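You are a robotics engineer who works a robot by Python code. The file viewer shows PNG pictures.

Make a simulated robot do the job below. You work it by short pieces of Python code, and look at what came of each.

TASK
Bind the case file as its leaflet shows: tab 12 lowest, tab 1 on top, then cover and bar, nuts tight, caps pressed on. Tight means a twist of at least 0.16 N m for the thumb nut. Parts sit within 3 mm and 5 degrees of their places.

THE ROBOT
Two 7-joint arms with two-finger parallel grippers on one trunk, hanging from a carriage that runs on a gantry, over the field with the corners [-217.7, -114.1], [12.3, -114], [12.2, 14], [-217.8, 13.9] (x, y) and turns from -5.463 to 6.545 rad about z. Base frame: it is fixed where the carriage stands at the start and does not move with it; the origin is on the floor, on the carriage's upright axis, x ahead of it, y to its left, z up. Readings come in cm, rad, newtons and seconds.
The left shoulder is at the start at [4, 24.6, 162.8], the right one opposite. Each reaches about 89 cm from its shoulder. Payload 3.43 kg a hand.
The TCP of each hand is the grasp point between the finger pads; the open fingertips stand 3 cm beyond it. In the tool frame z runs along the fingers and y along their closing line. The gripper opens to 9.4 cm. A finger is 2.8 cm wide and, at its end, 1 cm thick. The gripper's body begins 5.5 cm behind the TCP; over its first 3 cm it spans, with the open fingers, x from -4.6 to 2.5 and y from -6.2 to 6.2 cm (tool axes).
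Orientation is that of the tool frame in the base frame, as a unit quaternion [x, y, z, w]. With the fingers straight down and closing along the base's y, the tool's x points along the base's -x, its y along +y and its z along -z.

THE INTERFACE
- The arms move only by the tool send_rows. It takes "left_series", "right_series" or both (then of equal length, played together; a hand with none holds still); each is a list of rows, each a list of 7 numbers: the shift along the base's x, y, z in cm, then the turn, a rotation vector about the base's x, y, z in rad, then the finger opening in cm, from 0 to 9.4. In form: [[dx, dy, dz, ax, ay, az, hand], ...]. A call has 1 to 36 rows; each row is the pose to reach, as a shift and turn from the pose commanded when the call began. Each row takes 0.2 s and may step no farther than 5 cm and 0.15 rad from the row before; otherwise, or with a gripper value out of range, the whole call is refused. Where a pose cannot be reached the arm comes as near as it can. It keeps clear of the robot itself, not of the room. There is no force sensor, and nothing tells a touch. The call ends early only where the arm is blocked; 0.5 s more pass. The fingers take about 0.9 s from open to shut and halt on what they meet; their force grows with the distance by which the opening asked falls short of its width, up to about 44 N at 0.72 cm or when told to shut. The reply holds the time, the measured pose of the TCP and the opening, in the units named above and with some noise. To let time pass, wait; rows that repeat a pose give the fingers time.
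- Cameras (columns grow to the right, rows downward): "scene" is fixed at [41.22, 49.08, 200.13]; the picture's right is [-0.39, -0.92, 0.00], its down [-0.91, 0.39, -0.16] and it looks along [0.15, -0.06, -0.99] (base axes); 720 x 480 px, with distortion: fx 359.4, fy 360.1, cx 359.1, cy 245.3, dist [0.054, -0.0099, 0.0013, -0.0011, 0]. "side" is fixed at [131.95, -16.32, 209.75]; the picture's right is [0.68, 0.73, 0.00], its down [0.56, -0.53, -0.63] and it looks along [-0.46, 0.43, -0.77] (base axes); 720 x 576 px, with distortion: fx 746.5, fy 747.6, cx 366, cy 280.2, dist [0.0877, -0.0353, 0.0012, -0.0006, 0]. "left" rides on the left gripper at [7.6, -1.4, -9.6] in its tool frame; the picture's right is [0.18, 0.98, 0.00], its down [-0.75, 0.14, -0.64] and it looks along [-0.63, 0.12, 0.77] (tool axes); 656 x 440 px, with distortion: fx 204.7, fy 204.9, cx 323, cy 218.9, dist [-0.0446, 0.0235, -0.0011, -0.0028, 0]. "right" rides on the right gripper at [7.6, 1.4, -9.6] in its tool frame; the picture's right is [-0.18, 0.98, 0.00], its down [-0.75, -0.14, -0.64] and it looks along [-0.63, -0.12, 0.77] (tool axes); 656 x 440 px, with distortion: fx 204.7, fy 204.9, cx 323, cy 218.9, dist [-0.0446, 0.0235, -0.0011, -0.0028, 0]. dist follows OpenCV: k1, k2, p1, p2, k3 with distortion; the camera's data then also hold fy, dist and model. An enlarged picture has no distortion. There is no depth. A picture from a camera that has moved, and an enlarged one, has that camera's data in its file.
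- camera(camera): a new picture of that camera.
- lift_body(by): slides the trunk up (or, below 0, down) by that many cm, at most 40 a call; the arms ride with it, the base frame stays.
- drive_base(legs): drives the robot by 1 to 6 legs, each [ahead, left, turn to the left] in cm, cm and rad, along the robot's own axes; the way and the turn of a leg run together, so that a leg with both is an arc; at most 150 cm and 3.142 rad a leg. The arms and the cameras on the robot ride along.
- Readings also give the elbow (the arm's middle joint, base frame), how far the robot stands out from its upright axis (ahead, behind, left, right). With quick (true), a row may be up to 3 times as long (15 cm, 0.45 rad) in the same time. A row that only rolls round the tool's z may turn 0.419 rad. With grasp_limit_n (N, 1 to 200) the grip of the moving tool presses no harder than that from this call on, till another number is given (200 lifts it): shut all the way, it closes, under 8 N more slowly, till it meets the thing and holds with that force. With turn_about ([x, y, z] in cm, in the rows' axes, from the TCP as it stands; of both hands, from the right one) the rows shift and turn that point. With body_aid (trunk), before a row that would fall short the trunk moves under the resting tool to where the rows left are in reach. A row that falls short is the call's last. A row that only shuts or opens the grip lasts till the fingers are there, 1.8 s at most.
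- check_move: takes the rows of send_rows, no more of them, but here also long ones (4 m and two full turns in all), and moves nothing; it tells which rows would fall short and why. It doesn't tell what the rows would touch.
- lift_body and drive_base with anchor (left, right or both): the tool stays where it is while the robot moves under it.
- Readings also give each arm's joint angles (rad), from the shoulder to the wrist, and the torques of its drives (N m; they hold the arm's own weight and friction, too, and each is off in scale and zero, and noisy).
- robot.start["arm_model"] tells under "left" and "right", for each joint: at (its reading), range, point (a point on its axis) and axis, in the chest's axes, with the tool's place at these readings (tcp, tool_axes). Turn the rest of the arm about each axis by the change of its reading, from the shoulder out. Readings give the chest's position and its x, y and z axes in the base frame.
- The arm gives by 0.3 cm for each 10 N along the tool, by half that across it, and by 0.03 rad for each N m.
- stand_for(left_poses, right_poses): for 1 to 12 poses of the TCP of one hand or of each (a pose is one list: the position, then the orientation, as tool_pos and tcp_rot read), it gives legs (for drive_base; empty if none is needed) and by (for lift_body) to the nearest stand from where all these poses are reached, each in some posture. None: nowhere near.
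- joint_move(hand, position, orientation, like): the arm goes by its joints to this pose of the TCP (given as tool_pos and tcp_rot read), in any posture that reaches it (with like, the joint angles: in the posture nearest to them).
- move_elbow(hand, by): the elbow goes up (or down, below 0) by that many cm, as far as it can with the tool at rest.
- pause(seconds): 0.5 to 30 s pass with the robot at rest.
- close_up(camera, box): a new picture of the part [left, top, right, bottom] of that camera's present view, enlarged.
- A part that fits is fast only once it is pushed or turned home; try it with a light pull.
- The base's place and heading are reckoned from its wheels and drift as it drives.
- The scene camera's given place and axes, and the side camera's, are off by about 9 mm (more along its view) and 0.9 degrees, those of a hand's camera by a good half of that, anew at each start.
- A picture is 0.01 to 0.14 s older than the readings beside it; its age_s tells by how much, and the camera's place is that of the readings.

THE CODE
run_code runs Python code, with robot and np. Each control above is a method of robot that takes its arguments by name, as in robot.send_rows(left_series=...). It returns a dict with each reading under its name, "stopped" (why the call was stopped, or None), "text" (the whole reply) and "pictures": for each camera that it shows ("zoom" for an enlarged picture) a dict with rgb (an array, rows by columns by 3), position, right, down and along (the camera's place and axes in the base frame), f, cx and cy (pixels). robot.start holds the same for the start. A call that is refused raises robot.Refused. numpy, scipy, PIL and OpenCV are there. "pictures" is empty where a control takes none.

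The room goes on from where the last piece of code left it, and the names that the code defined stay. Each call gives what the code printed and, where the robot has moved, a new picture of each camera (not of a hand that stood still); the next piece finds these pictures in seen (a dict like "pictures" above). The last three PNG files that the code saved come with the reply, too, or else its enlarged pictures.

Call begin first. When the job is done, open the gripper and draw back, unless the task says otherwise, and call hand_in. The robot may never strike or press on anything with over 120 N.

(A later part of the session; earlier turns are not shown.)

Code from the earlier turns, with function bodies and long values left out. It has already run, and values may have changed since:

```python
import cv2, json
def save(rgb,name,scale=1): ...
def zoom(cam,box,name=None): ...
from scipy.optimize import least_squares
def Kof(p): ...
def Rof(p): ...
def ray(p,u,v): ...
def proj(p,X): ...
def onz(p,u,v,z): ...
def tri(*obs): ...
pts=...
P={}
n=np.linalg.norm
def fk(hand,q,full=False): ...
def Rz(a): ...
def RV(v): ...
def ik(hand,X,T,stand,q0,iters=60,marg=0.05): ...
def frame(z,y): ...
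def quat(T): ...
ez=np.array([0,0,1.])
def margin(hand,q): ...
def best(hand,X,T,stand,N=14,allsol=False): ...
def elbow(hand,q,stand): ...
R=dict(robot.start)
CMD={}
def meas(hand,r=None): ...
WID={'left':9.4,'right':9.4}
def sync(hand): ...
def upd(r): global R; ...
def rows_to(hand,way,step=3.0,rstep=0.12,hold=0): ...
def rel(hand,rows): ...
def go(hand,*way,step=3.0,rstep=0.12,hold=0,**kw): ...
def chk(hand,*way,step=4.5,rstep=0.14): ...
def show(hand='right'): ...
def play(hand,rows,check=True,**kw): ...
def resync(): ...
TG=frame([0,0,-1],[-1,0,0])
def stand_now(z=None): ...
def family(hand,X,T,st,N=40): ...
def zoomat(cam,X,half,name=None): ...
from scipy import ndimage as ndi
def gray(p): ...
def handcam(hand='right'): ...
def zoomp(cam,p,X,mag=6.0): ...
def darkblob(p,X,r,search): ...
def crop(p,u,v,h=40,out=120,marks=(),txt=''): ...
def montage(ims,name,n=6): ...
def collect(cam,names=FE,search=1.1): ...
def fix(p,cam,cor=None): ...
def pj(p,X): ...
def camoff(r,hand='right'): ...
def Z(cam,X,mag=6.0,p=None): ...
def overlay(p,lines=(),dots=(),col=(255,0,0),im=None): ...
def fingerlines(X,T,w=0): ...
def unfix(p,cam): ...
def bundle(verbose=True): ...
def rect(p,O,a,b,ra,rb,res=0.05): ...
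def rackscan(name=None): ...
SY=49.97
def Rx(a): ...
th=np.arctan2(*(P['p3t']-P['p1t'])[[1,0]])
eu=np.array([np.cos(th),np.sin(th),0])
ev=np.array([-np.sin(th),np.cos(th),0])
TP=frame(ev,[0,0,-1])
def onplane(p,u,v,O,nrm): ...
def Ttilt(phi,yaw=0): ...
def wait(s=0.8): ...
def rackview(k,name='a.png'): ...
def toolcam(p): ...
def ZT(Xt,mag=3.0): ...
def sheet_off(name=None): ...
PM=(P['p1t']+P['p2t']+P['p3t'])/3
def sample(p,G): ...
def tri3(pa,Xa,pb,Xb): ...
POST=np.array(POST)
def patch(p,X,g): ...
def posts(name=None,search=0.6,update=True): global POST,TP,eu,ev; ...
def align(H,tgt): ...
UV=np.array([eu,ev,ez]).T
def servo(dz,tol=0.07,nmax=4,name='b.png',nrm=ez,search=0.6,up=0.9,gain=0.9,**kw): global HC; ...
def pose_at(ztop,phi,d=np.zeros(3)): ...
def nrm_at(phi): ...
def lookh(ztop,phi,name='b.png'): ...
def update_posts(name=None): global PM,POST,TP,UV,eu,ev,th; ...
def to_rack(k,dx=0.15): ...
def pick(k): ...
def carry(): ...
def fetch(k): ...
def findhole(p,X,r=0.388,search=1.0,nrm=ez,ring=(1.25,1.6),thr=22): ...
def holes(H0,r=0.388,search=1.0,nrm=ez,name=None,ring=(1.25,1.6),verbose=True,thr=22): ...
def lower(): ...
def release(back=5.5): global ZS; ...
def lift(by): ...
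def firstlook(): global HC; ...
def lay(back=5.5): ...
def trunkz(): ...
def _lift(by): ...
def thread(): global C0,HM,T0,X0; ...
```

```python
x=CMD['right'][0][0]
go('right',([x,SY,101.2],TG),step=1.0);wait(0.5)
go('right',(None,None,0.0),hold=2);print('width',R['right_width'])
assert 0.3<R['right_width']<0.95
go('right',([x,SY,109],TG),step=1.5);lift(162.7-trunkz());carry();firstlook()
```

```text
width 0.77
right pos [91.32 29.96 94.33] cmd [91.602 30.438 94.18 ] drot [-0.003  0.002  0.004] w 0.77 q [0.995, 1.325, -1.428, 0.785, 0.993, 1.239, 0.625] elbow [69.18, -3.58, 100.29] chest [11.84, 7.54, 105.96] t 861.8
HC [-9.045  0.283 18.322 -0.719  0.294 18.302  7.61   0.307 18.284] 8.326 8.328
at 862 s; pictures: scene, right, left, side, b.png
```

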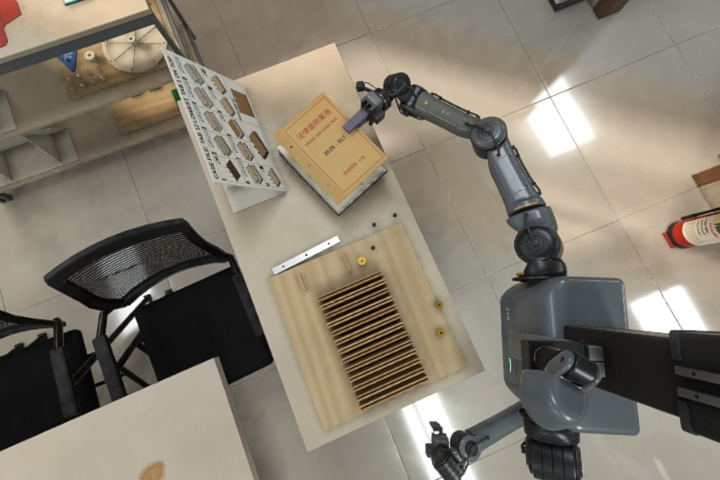

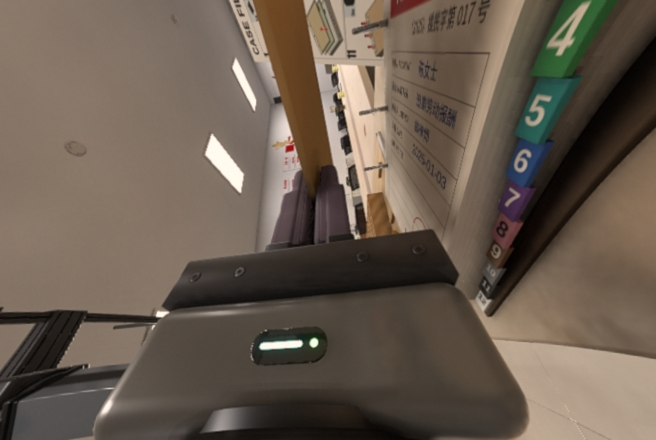

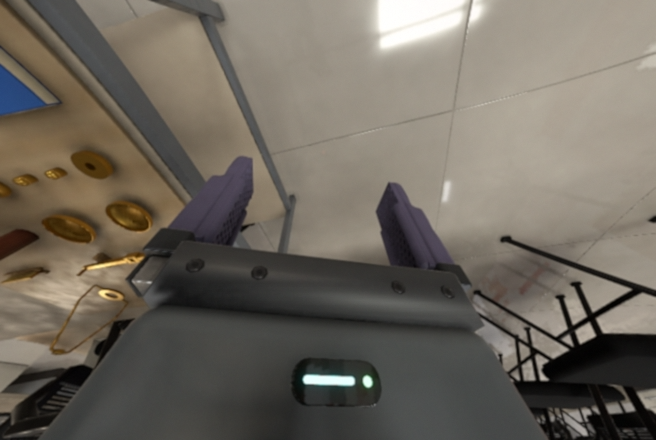

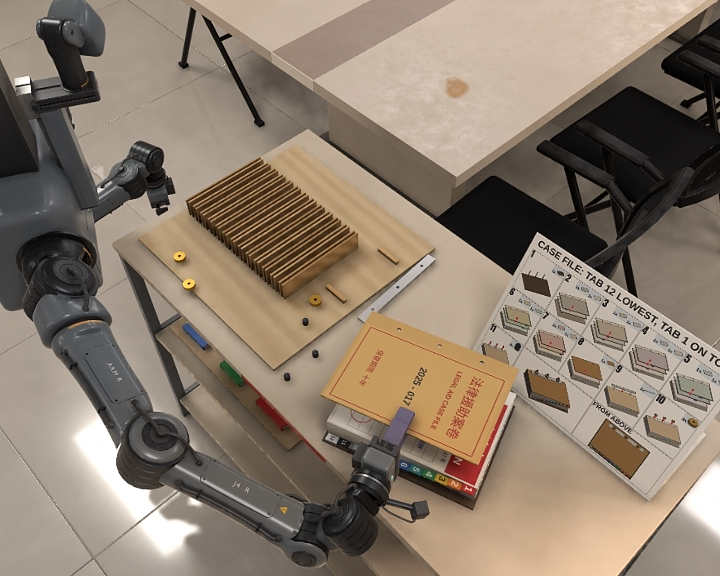

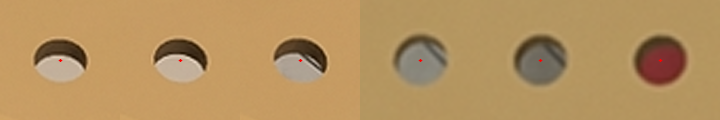

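```python
lay(5.8)
```

```text
err u,v,z [ 0.03   0.019 -0.001  0.026 -0.002 -0.023  0.018 -0.013 -0.039]
holes err [ 0.08   0.098 -0.001  0.083  0.074 -0.031  0.083  0.063 -0.052]
phi 0.098
holes err [ 0.004  0.004 -0.099  0.001 -0.01  -0.118  0.002 -0.019 -0.128]
posts shift [0. 0. 0.] res 0.000 n 6
holes err [ 0.04  -0.088 -0.003  0.038 -0.088 -0.008  0.031 -0.071 -0.024]
stack top 85.49321739043195 rise 0.39226153716556666
at 873 s; pictures: scene, right, side, b.png, c.png, a.png
```

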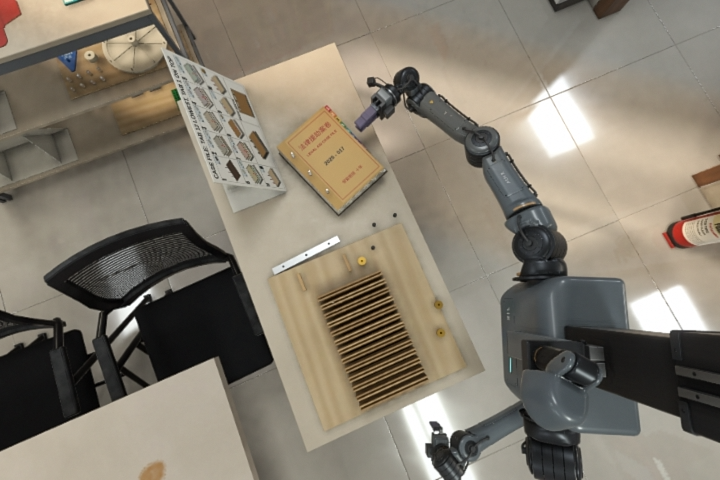

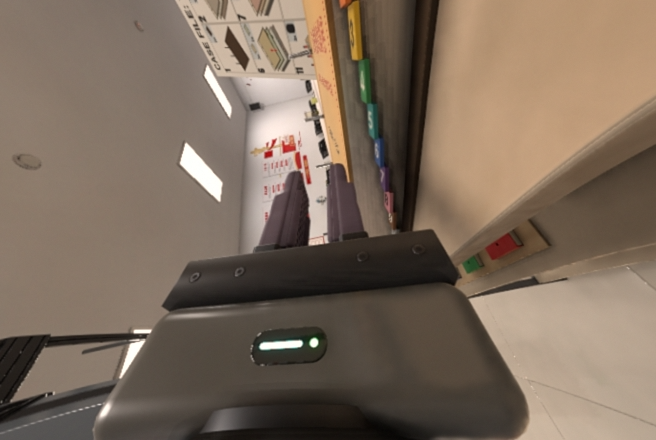

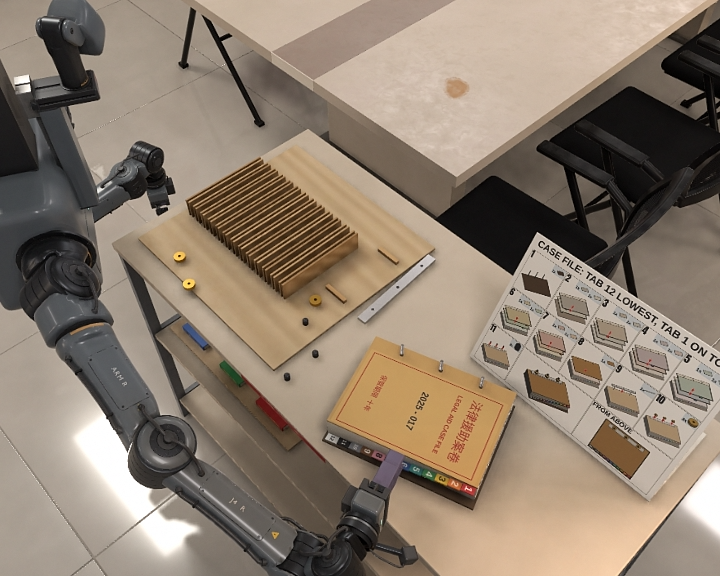

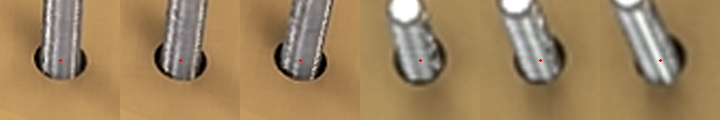

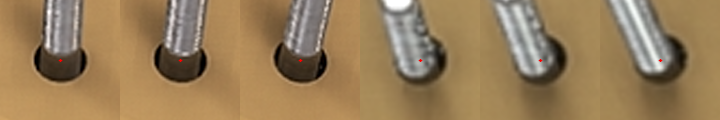

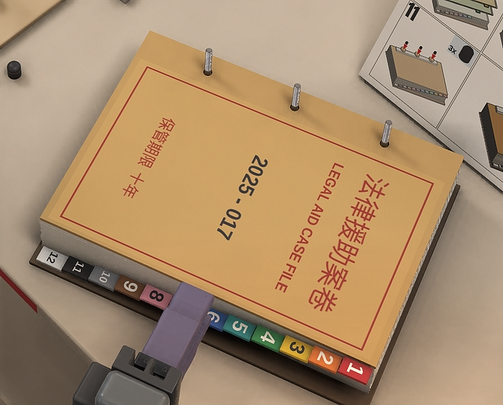

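```python
go('right',([91.6,27,94],TP,3.0));lift(162.7-trunkz())
go('right',([66,45,136],Rx(0.9)@TG),step=4,rstep=0.14)
Tn=Rz(-0.7)@TG
r=upd(robot.joint_move(hand='right',position=[56,38,114],orientation=quat(Tn),like=[0.3,0,0,1.4,0,-1.65,0.3]));WID['right']=3.0;sync('right');show()
x0,y0,h0=R['robot x, y, heading'];d=Rz(-h0)@[12.1-x0,13.7-y0,0]
r=upd(robot.drive_base(legs=[[float(d[0]),float(d[1]),0],[0,0,float(1.7-h0)]]));resync();print(r['text'])
```

```text
right pos [ 56.13  37.85 113.9 ] cmd [ 56.13  37.85 113.9 ] drot [0. 0. 0.] w 3.0 q [0.087, 0.035, 0.005, 1.674, 0.197, -1.765, 0.07] elbow [39.69, 6.08, 129.45] chest [11.98, 7.57, 162.6] t 888.6
clock: 891.0
left_tool_pos: [-28.47, 29.96, 117.61]
left_tcp_rot: [0.755, -0.656, -0.001, -0.001]
left_width: 9.41
left_joint angles: [-0.478, -0.168, 0.445, 2.3, 0.284, -1.806, -0.745]
left_joint torques: [0.01, 3.32, 0.33, 6.43, -0.22, -0.09, 0.0]
left_elbow: [-6.56, 1.77, 131.61]
right_tool_pos: [33.14, 62.85, 114.06]
right_tcp_rot: [-0.658, 0.753, 0.0, 0.0]
right_width: 3.0
right_joint angles: [0.089, 0.038, 0.002, 1.672, 0.197, -1.765, 0.073]
right_joint torques: [15.03, 0.61, 1.09, 8.32, 0.0, -0.03, -0.01]
right_elbow: [36.5, 27.28, 129.09]
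trunk travel left (down, up): [-78.0, 0.1]
robot x, y, heading: [11.99, 13.38, 1.71]
stands out: [50.9, 16.6, 44.2, 32.8]
chest position: [12.27, 13.57, 162.59]
chest axes: [[-0.1374, 0.9905, 0.0], [-0.9905, -0.1374, 0.0002], [0.0002, 0.0, 1.0]]
at 891 s; pictures: scene, right, left, side
```

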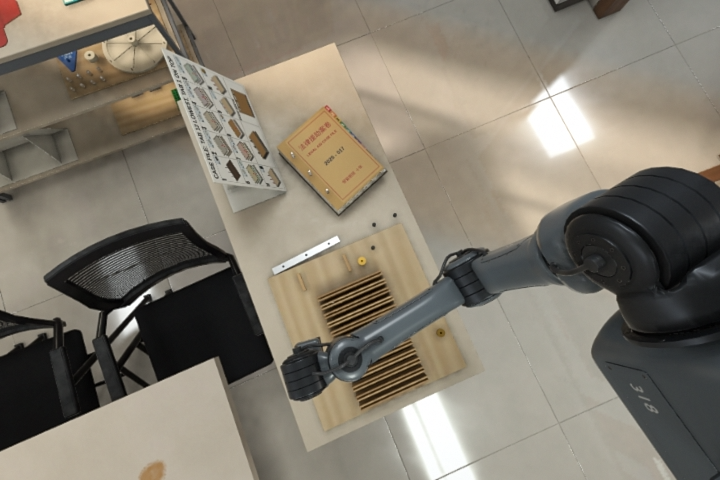

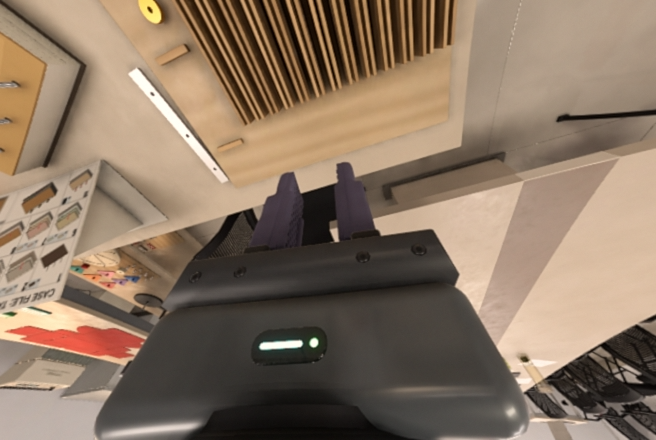

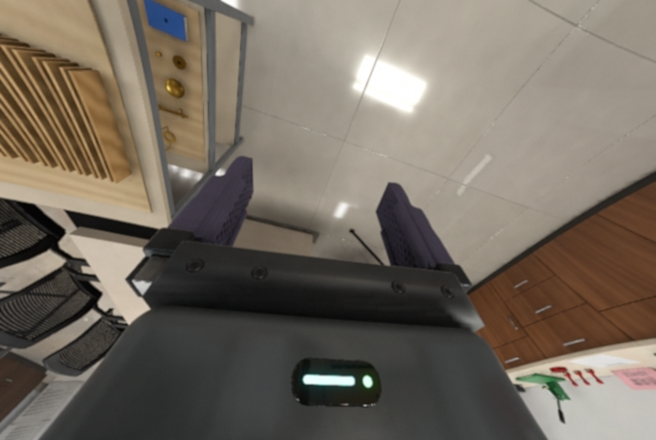

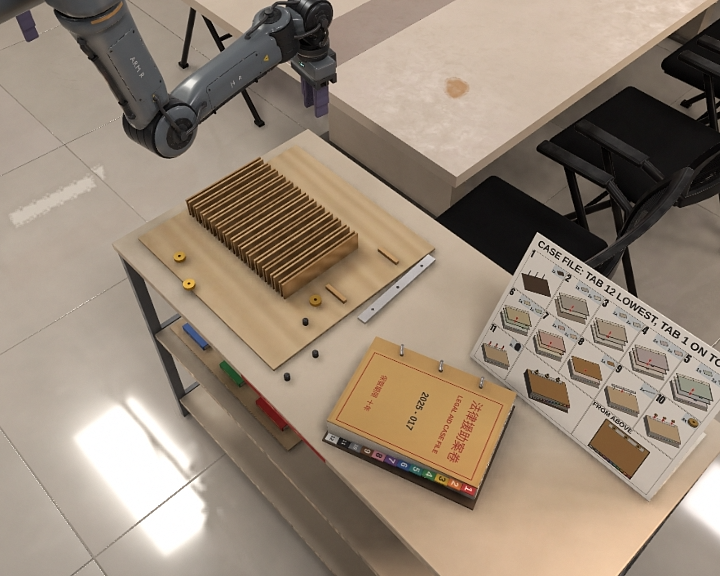

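```python
HB=holes(np.array([P['h3'],P['h2'],P['h1']]),r=0.36,search=0.5,name='b.png');print(n(HB[0]-HB[1]),n(HB[2]-HB[1]))
sc=fix(seen['scene'],'scene');sd=fix(seen['side'],'side')
N1=tri((sc,362,260.5),(sd,315,299))[0];print(N1)
N1=holes(np.array([N1]),r=0.3,search=0.5)[0]
N3=holes(np.array([P['nut3']]),r=0.3,search=0.5)[0]
CAP=[tri((fix(pts[k][0][0],'scene'),*pts[k][0][1:]),(fix(pts[k][1][0],'side'),*pts[k][1][1:]))[0] for k in ('cap1','cap2','cap3')];print(CAP)
ims=[]
for Xq in [N1,CAP[0],CAP[1],HB[0]-[0,2,0]]:
    for cam in ('side','scene'):
        p_=Z(cam,Xq,6);uv,d=pj(p_,Xq);ims.append(crop(p_,*uv,2.4*p_['f']/d,240,[uv]))
montage(ims[::2]+ims[1::2],'a.png',4)
```

```text
hole [62.529 51.138 80.612] [0.01, 0.01] r 0.368 0.375 q 1.00 1.00
  hole [61.871 59.437 80.628] [0.01, 0.01] r 0.368 0.374 q 1.00 1.00
  hole [61.213 67.732 80.645] [0.0, 0.0] r 0.369 0.366 q 1.00 1.00
8.324684863983745 8.321614556956485
[52.788 43.208 82.191]
  hole [52.783 43.282 81.981] [0.03, 0.03] r 0.332 0.326 q 0.48 0.54
  hole [22.162 29.179 81.994] [0.03, 0.03] r 0.331 0.329 q 0.48 0.52
[array([55.363, 38.243, 81.791]), array([62.527, 34.719, 81.033]), array([62.777, 27.016, 80.947])]
at 891 s; pictures: b.png, a.png
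```

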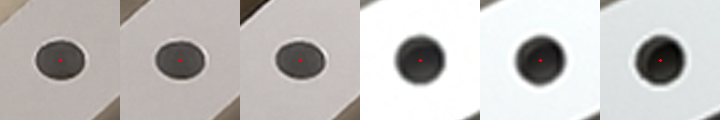

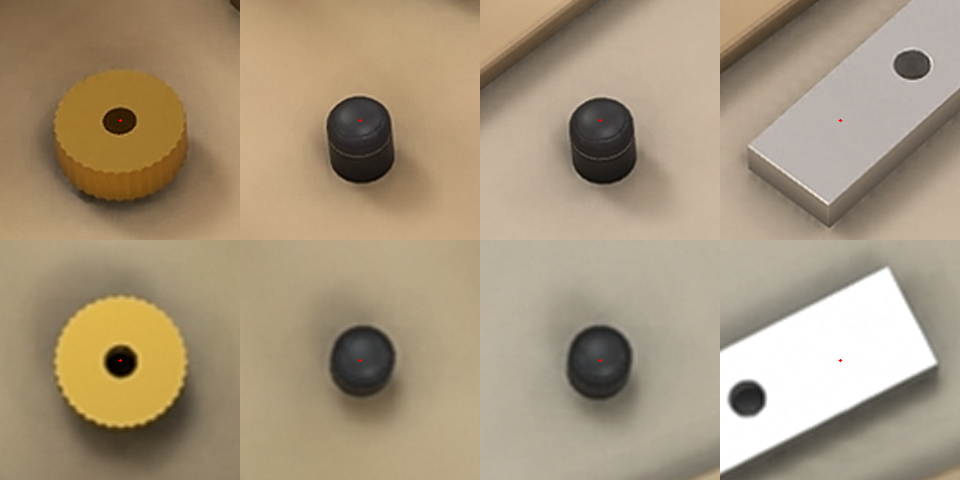

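```python
db=(HB[2]-HB[0]);db[2]=0;db/=n(db);ab=np.arctan2(db[1],db[0])-np.pi/2;TB=Rz(ab)@TG;print(ab)
go('right',([55,60,112],Rz(-0.2)@TG,5.0));lift(145-trunkz())
def tool_hole(Xw,r,search=1.2,ring=(1.25,1.6),mag=5):
    X,T=meas('right');Xt=(Xw-X)@T;p=ZT(Xt,mag);f=findhole(p,Xt,r,search,T.T@ez,ring)
    return None if f is None else (X+T@f[0],f[0],f[2],crop(p,*pj(p,f[0])[0],1.2*p['f']/pj(p,f[0])[1],100,[pj(p,f[0])[0]]))
DR=[];ims=[]
for Xq,aa,L in [([62,66,92],0.0,[HB[0],HB[1],HB[2]]),([62,58,90],0.1,[HB[0],HB[1]]),([58,46,91],-0.7,[N1,HB[0]]),([61,55,89],-1.5,[HB[0],HB[1]])]:
    go('right',(Xq,Rz(aa)@TG));wait(0.7)
    for Xw in L:
        f=tool_hole(Xw,0.37 if Xw[2]<81 else 0.33)
        if f is not None: print(Xq,Xw,f[0]-Xw,round(f[2],2));ims.append(f[3]);DR.append((Xw,f[0],f[2]))
montage(ims,'a.png',9);show()
```

```text
0.07913971450884061
[62, 66, 92] [61.871 59.437 80.628] [-0.044  0.04   0.   ] 1.0
[62, 66, 92] [61.213 67.732 80.645] [-0.053  0.068  0.   ] 1.0
[62, 58, 90] [62.529 51.138 80.612] [ 0.127  0.106 -0.   ] 1.0
[62, 58, 90] [61.871 59.437 80.628] [ 0.096  0.122 -0.   ] 1.0
[58, 46, 91] [52.783 43.282 81.981] [-0.04   0.053  0.   ] 1.0
[58, 46, 91] [62.529 51.138 80.612] [-0.004  0.095  0.   ] 1.0
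[61, 55, 89] [62.529 51.138 80.612] [ 0.167 -0.018  0.   ] 0.79
[61, 55, 89] [61.871 59.437 80.628] [0.142 0.035 0.   ] 0.71
right pos [61.03 55.03 88.99] cmd [61. 55. 89.] drot [-0.004 -0.002 -0.003] w 5.0 q [0.105, 0.073, 0.668, 1.424, 0.578, -1.548, 0.389] elbow [39.48, 27.07, 111.69] chest [12.16, 13.62, 145.06] t 904.4
at 904 s; pictures: scene, right, left, side, a.png
```

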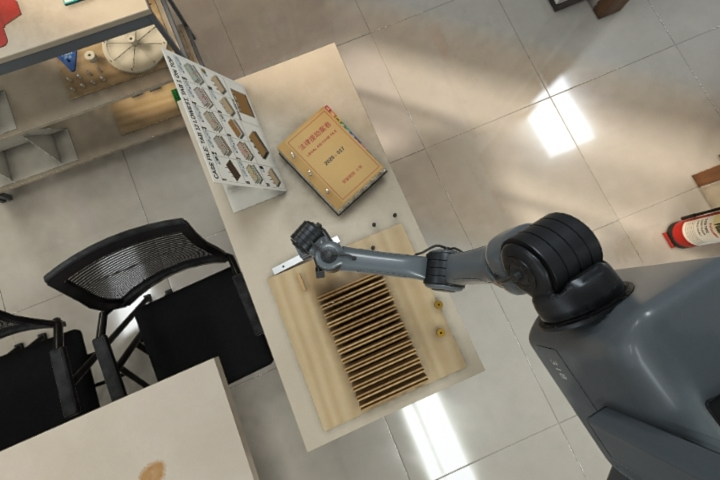

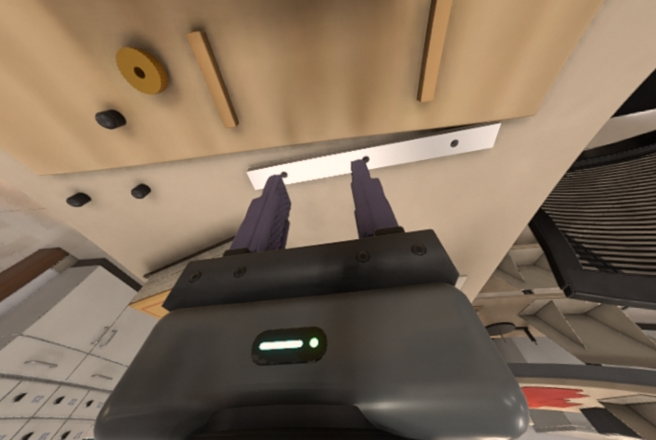

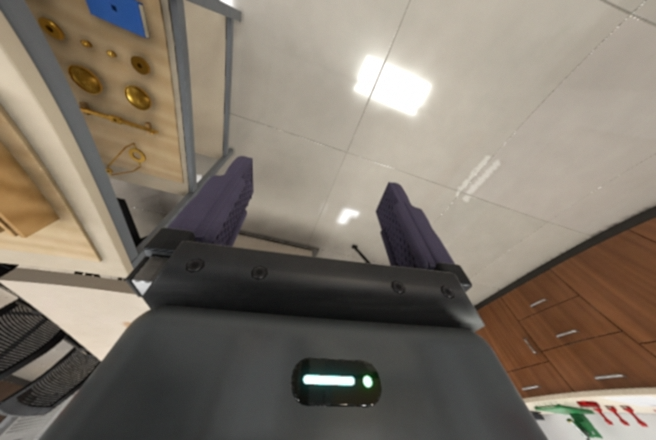

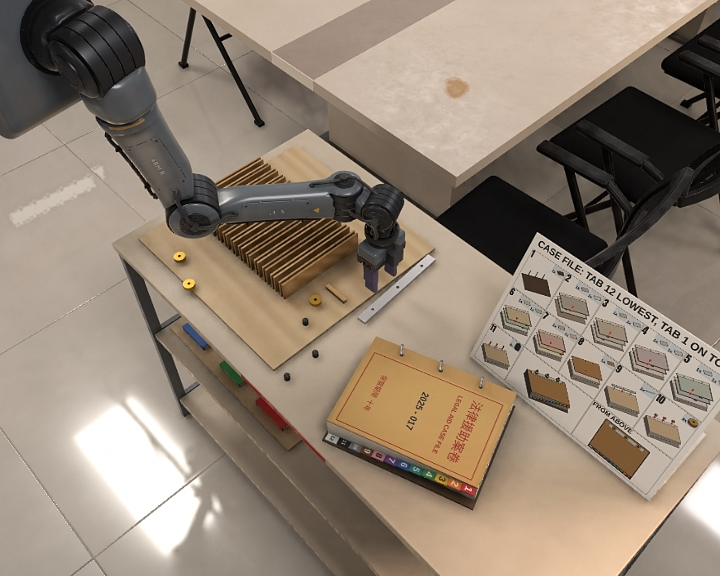

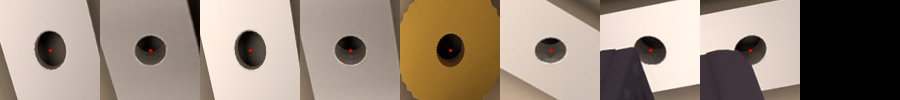

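```python
G=(HB[0]+HB[1])/2-0.3*db
go('right',([G[0],G[1],88],TB,2.6),([G[0],G[1],84.3],TB),step=1.5);wait(0.7);show()
X,T=meas('right')
for Xw in HB[:1]:
    f=tool_hole(Xw,0.37,0.6);print(f[1],f[2])
zt=X[2]-80.62;p=ZT([1.5,0,3],3)
im,A,B=rect(p,[0,0,zt],[0,1,0],[-1,0,0],(-4,4),(-7,3),0.015)
for yy in (-1.3,-2.35,0,1.3): cv2.line(im,(int((yy+4)/0.015),0),(int((yy+4)/0.015),700),(255,0,0),1)
save(im,'a.png');save(Z('side',G,6)['rgb'],'b.png')
```

```text
right pos [62.27 54.88 84.22] cmd [62.224 54.989 84.3  ] drot [ 0.001 -0.001  0.   ] w 2.61 q [0.077, 0.126, 0.785, 1.271, -0.194, -1.408, -0.543] elbow [41.99, 26.68, 111.9] chest [12.16, 13.62, 145.06] t 908.9
[ 3.814 -0.01   3.603] 1.0
at 909 s; pictures: scene, right, side, a.png, b.png
```

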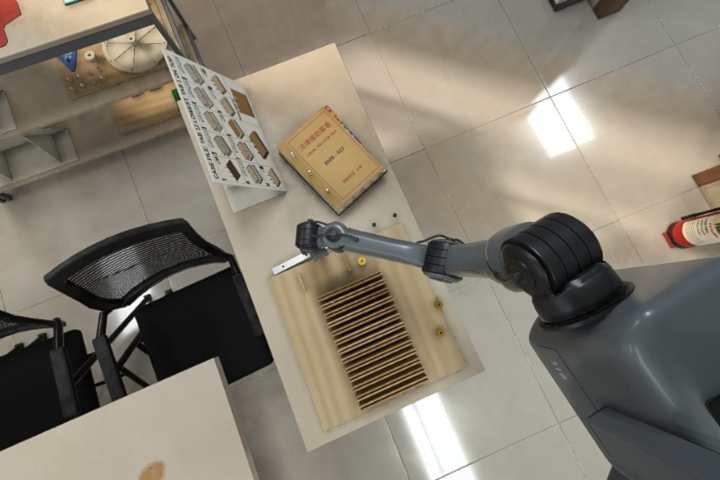

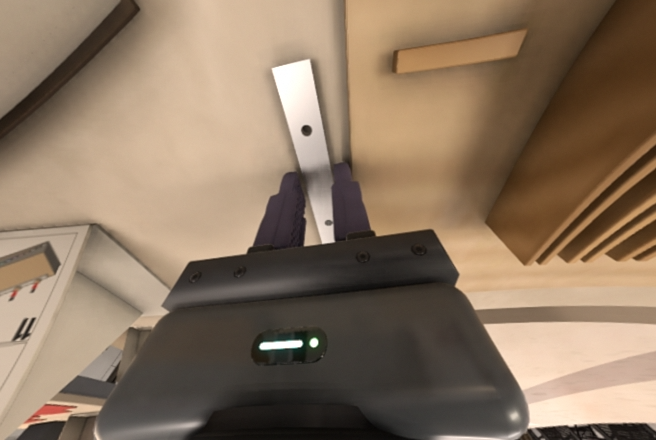

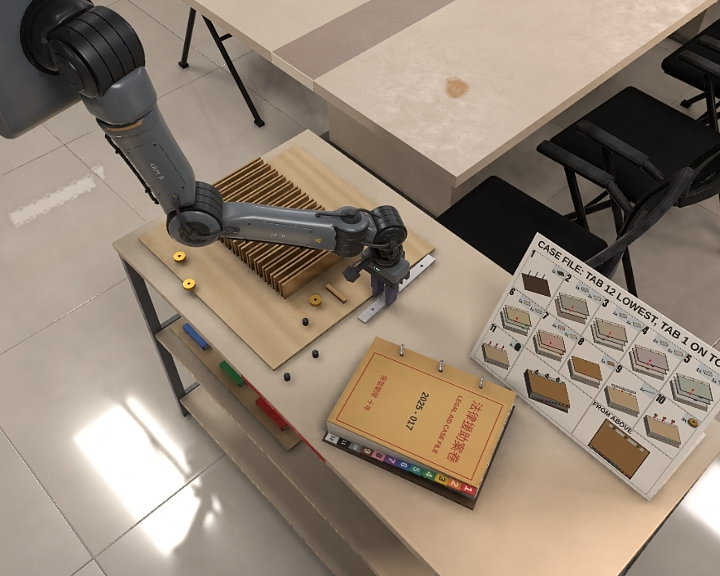

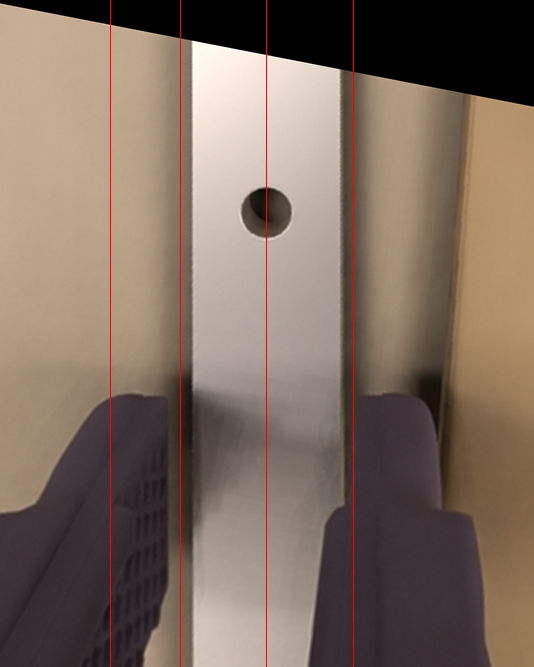

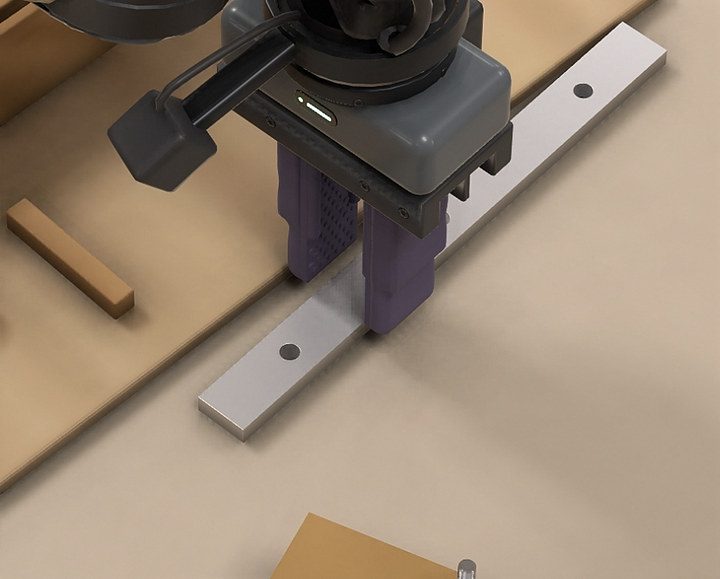

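```python
go('right',([G[0],G[1],83.1],TB),step=0.4);wait(0.5);show()
save(Z('side',G,6)['rgb'],'a.png',0.8)
go('right',(None,None,0.0),hold=2);show()
go('right',([G[0],G[1],86],TB),step=0.8);wait(0.5);show()
save(Z('side',G+[0,2,3],6)['rgb'],'b.png')
for Xt in ([3.85,0,2.4],[-4.47,0,2.4]):
    Xt=np.array(Xt);p=ZT(Xt,5);f=findhole(p,Xt,0.37,0.5,np.array([0,0,-1.]));print(f)
```

```text
right pos [62.29 54.99 82.89] cmd [62.224 54.989 83.1  ] drot [ 0.001 -0.001  0.   ] w 2.61 q [0.082, 0.136, 0.777, 1.225, -0.188, -1.372, -0.541] elbow [42.07, 26.74, 112.26] chest [12.16, 13.62, 145.06] t 910.5
right pos [62.29 54.98 82.88] cmd [62.224 54.989 83.1  ] drot [ 0.001 -0.001  0.   ] w 2.1 q [0.08, 0.134, 0.777, 1.225, -0.188, -1.372, -0.541] elbow [42.07, 26.74, 112.26] chest [12.16, 13.62, 145.06] t 911.6
right pos [62.15 54.99 85.87] cmd [62.224 54.989 86.   ] drot [ 0.001 -0.001  0.   ] w 2.1 q [0.073, 0.112, 0.796, 1.332, -0.204, -1.459, -0.541] elbow [41.32, 26.28, 111.86] chest [12.16, 13.62, 145.06] t 913.5
(array([3.84, 0.01, 2.4 ]), np.float64(0.3824314497238956), np.float64(0.9166666666666666))
None
at 914 s; pictures: scene, right, side, a.png, b.png
```

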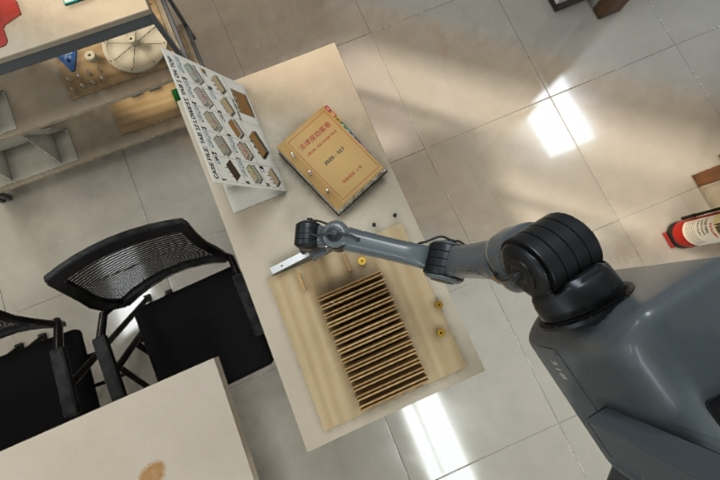

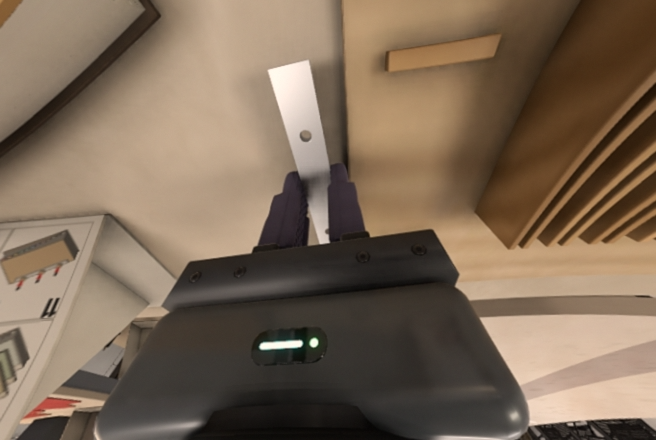

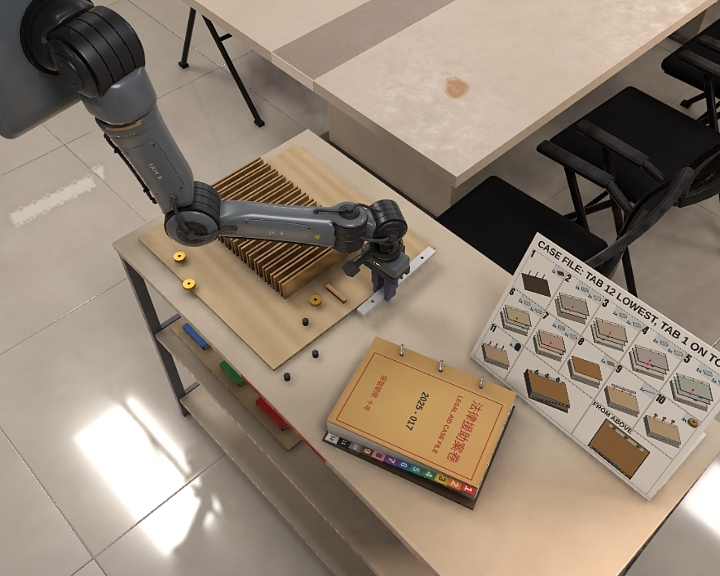

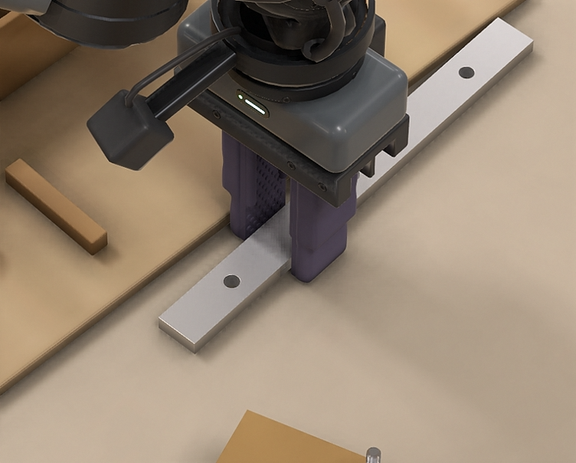

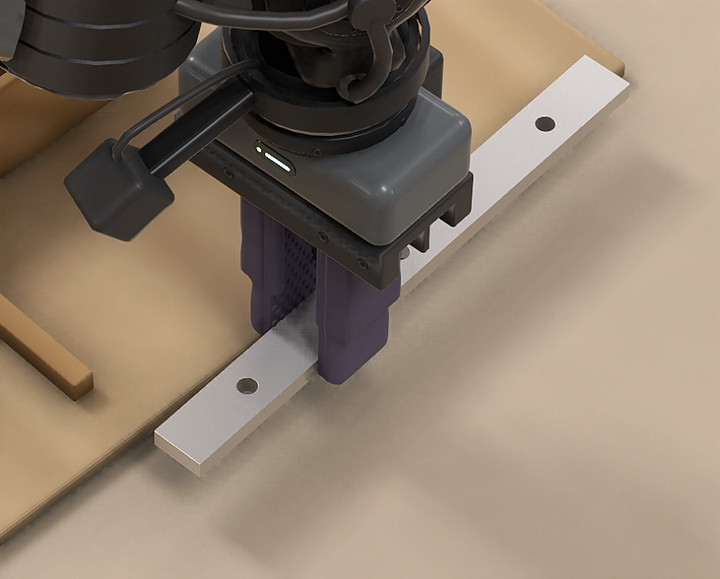

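```python
update_posts()
TBP=Rz(th-np.pi/2)@TG
XB=POST[0]+eu*3.85
go('right',([G[0],G[1],94.5],TB),([68,46,94.5],TBP),([XB[0],XB[1],94],TBP),step=2,rstep=0.1);wait(0.7);show()
X,T=meas('right')
BH=np.array([[3.85,0,2.4],[-4.47,0,2.4],[-12.8,0,2.4]]);Hw=X+BH@T.T
save(overlay(Z('side',Hw[1],6),dots=Hw),'a.png');save(overlay(Z('scene',Hw[1],6),dots=Hw),'b.png')
```

```text
posts shift [0. 0. 0.] res 0.000 n 6
right pos [81.08 46.38 94.04] cmd [80.88  46.397 94.   ] drot [-0.004 -0.001  0.001] w 2.1 q [0.154, 0.356, 1.124, 1.22, 0.19, -1.606, 0.005] elbow [49.24, 28.86, 114.7] chest [12.15, 13.62, 145.06] t 920.4
at 920 s; pictures: scene, right, side, a.png, b.png
```

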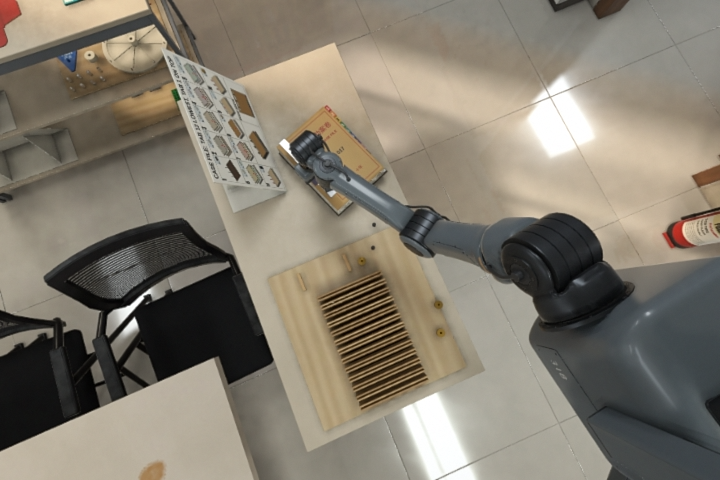

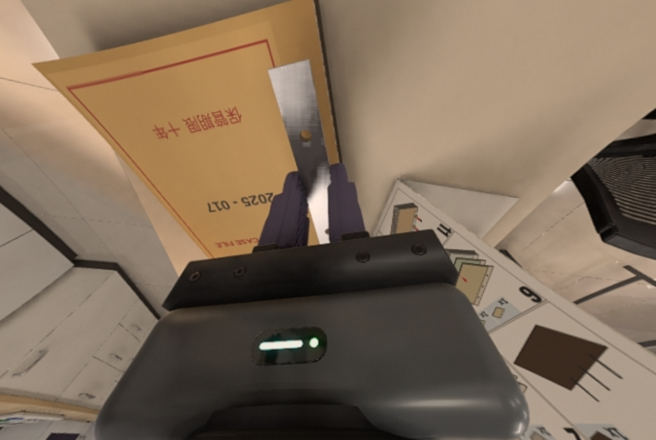

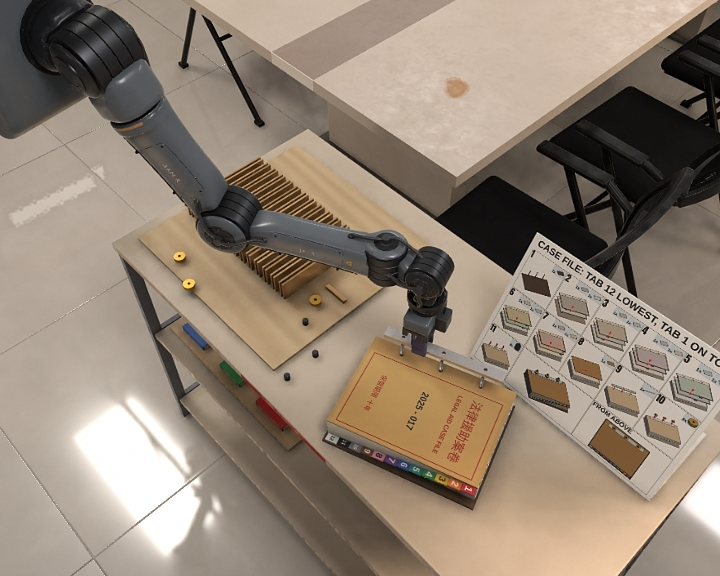

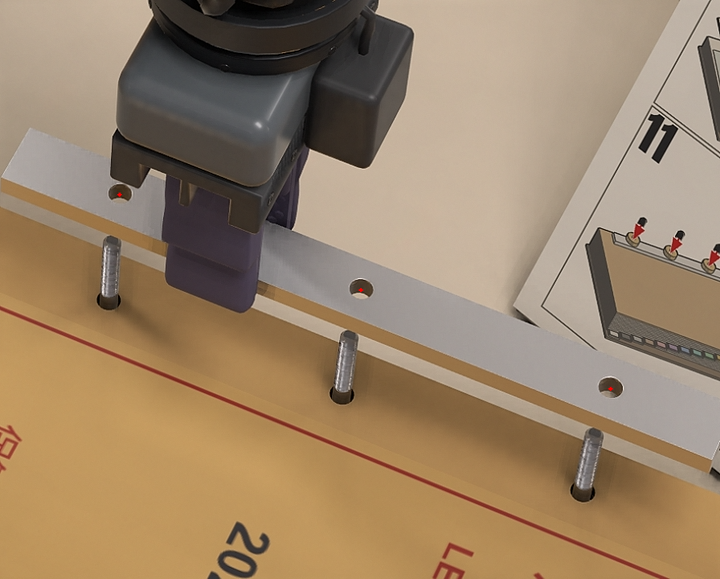

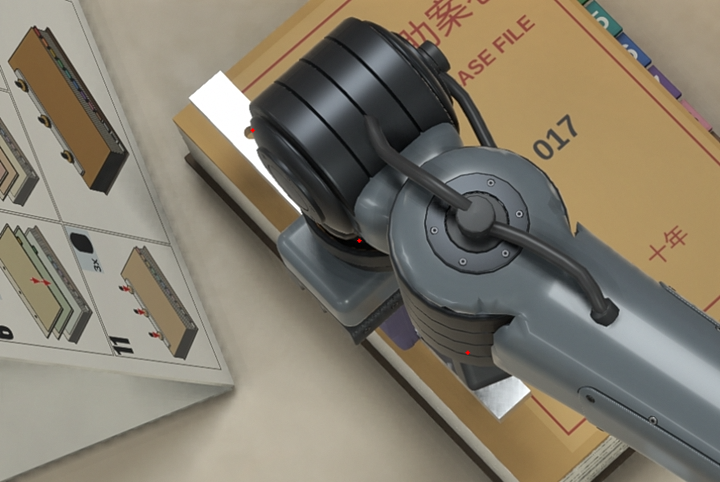

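```python
def bar_pose(Hg,name=None):
    c=Hg[1];pa=Z('side',c,6);pb=Z('scene',c,6);rays=[];ims=[]
    for Xq in Hg:
        f=findhole(pa,Xq,0.37,0.5,ez,(1.25,1.55));rays.append(pj(pa,f[0])[0]);uv,d=pj(pa,f[0]);ims.append(crop(pa,*uv,0.9*pa['f']/d,150,[uv],'%.2f'%f[2]))
    mids=[]
    for u0 in (-11.05,11.05):
        im,A,B=rect(pb,c+eu*u0,ev,eu,(-1.9,1.9),(-1.9,1.9),0.02)
        g=im[np.abs(B)<0.2].astype(float)[...,2].mean(0);dg=ndi.gaussian_filter1d(g,1.5,order=1)
        i0=np.argmax(np.where((A>-1.6)&(A<-0.6),dg,-1e9));i1=np.argmin(np.where((A<1.6)&(A>0.6),dg,1e9))
        mids.append((pj(pb,c+eu*u0+ev*(A[i0]+A[i1])/2)[0],A[i1]-A[i0]))
        im=im.copy();im[85:105,i0]=[255,0,0];im[85:105,i1]=[255,0,0];ims.append(cv2.resize(im,(150,150)))
    def mk(x):
        d=eu+ev*x[3]+ez*x[4];d/=n(d);return c+UV@x[:3],d
    def res(x):
        C,d=mk(x);o=[]
        for s,uv in zip((-8.324,0,8.324),rays):
            q,dd=pj(pa,C+d*s);o+=list((q-uv)*dd/pa['f'])
        for uv,w in mids:
            O,r_=ray(pb,*uv);nn=np.cross(r_,d);o.append((C-O)@nn/n(nn))
        return o
    s=least_squares(res,np.zeros(5));C,d=mk(s.x)
    if name:montage(ims,name,5)
    print('  widths',[round(m[1],2) for m in mids],'res %.3f'%np.abs(s.fun).max())
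    return np.array([C+d*s_ for s_ in (-8.324,0,8.324)])
H=bar_pose(Hw,'a.png');print((H-POST)@UV);print((H-X)@T)
```

```text
widths [np.float64(2.28), np.float64(2.22)] res 0.012
[[0.145 0.057 2.619]
 [0.143 0.046 2.653]
 [0.138 0.042 2.658]]
[[  3.885   0.159   2.577]
 [ -4.439   0.14    2.557]
 [-12.763   0.122   2.536]]
at 920 s; pictures: a.png
```

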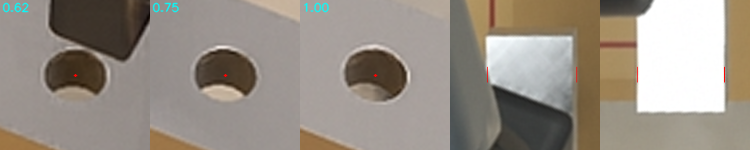

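```python
X,T=CMD['right'];HC=(H-X)@T
def servo_bar(dz,tol=0.06,nmax=6,gain=0.7,up=0.9):
    global HC
    tgt=POST+[0,0,dz];tgt[:,2]=tgt[:,2].mean()
    for it in range(nmax+1):
        X,T=CMD['right'];H=X+HC@T.T
        Xn,Tn,rv=align(H,tgt)
        if it>0:
            rv=rv*gain;c=H.mean(0);Xn=c+gain*(tgt.mean(0)-c)+RV(rv)@(X-c);Tn=RV(rv)@T
        play('right',rows_to('right',[(Xn+[0,0,up],Tn)],1.5,0.05,hold=1)+[(Xn+[0,0,up*s],Tn,WID['right']) for s in (.67,.33,0)]);wait(0.5)
        H=bar_pose(tgt,'b.png');X,T=CMD['right'];HC=(H-X)@T
        E=(H-tgt)@UV;print(' err u,v,z',E.ravel())
        if np.hypot(E[:,0],E[:,1]).max()<tol and np.abs(E[:,2]).max()<0.12:return True
    return False
if servo_bar(1.15):
    X,T=CMD['right'];go('right',(X-[0,0,1.3],T),step=0.25);wait(0.5);show()
    H=bar_pose(POST+[0,0,-0.15],'c.png');print((H-POST)@UV)
    save(Z('side',PM,6)['rgb'],'a.png')
```

```text
widths [np.float64(2.16), np.float64(2.22)] res 0.003
 err u,v,z [-0.097 -0.065  0.052 -0.098 -0.058  0.045 -0.103 -0.044  0.038]
  widths [np.float64(2.16), np.float64(2.26)] res 0.003
 err u,v,z [-0.066  0.008  0.009 -0.067  0.015 -0.001 -0.072  0.029 -0.01 ]
  widths [np.float64(2.18), np.float64(2.24)] res 0.002
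 err u,v,z [ 0.069 -0.083 -0.017  0.068 -0.069 -0.027  0.062 -0.048 -0.038]
  widths [np.float64(2.16), np.float64(2.22)] res 0.002
 err u,v,z [ 0.019  0.071  0.005  0.018  0.084 -0.006  0.012  0.105 -0.017]
  widths [np.float64(2.18), np.float64(2.22)] res 0.004
 err u,v,z [-0.065  0.001  0.012 -0.067 -0.054 -0.029 -0.072 -0.102 -0.069]
  widths [np.float64(2.18), np.float64(2.24)] res 0.003
 err u,v,z [ 0.138 -0.036  0.023  0.137 -0.02   0.033  0.132  0.005  0.042]
  widths [np.float64(2.18), np.float64(2.2)] res 0.002
 err u,v,z [-0.045  0.031  0.059 -0.046  0.053  0.056 -0.052  0.083  0.052]
at 934 s; pictures: scene, right, side, b.png
```

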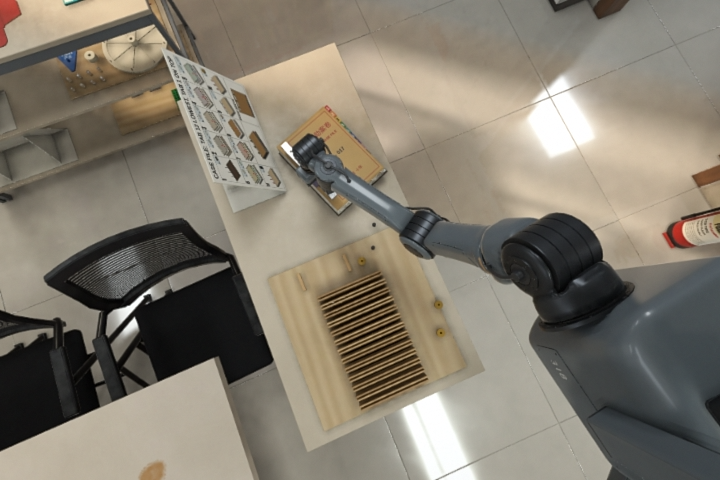

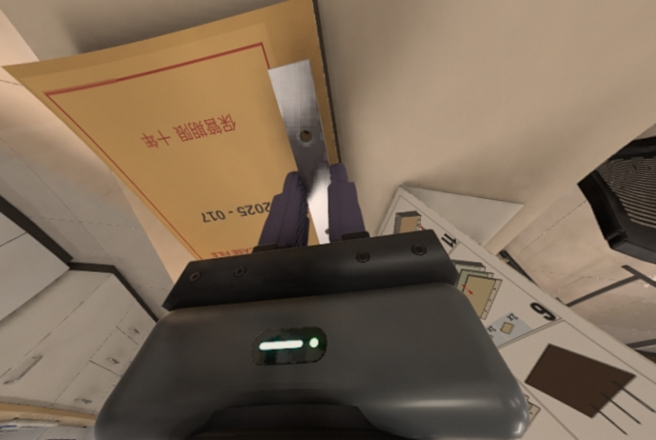

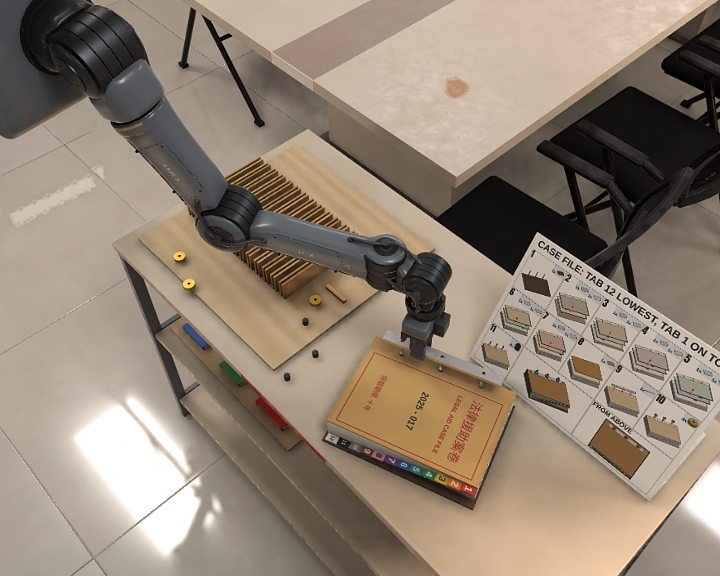

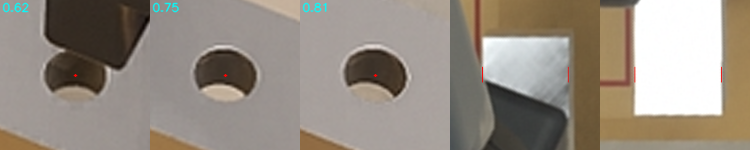

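```python
def servo_bar(dz,tol=0.06,nmax=6,gain=0.7,up=0.9):
    global HC
    tgt=POST+[0,0,dz];tgt[:,2]=tgt[:,2].mean()
    for it in range(nmax+1):
        X,T=CMD['right'];H=X+HC@T.T
        Xn,Tn,rv=align(H,tgt)
        rv=rv*gain;c=H.mean(0);Xn=c+gain*(tgt.mean(0)-c)+RV(rv)@(X-c);Tn=RV(rv)@T
        play('right',rows_to('right',[(Xn+[0,0,up],Tn)],1.5,0.05,hold=1)+[(Xn+[0,0,up*s],Tn,WID['right']) for s in (.67,.33,0)]);wait(0.5)
        H=bar_pose(tgt,'b.png');X,T=CMD['right'];HC=(H-X)@T
        E=(H-tgt)@UV;print(' err u,v,z',E.ravel())
        if np.hypot(E[:,0],E[:,1]).max()<tol and np.abs(E[:,2]).max()<0.12:return True
    return False
if servo_bar(1.15,0.08,7,0.35):
    X,T=CMD['right'];go('right',(X-[0,0,1.3],T),step=0.25);wait(0.5);show()
    H=bar_pose(POST+[0,0,-0.15],'c.png');print((H-POST)@UV)
    save(Z('side',PM,6)['rgb'],'a.png')
```

```text
widths [np.float64(2.3), np.float64(2.22)] res 0.009
 err u,v,z [-0.082 -0.005 -0.109 -0.083 -0.003 -0.082 -0.089  0.006 -0.054]
  widths [np.float64(2.2), np.float64(2.24)] res 0.001
 err u,v,z [-0.064 -0.008  0.007 -0.065  0.012  0.014 -0.071  0.04   0.021]
  widths [np.float64(2.2), np.float64(2.22)] res 0.001
 err u,v,z [ 0.015  0.028 -0.014  0.014 -0.019 -0.026  0.008 -0.058 -0.038]
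right pos [80.83 46.42 91.21] cmd [80.816 46.377 91.188] drot [ 0.004 -0.001 -0.001] w 2.1 q [0.168, 0.353, 1.143, 1.14, 0.185, -1.524, 0.0] elbow [49.48, 29.32, 114.86] chest [12.16, 13.62, 145.06] t 941.3
  widths [np.float64(2.18), np.float64(2.22)] res 0.001
[[ 0.021  0.009 -0.122]
 [ 0.02  -0.033 -0.105]
 [ 0.014 -0.067 -0.115]]
at 941 s; pictures: scene, right, side, b.png, c.png, a.png
```

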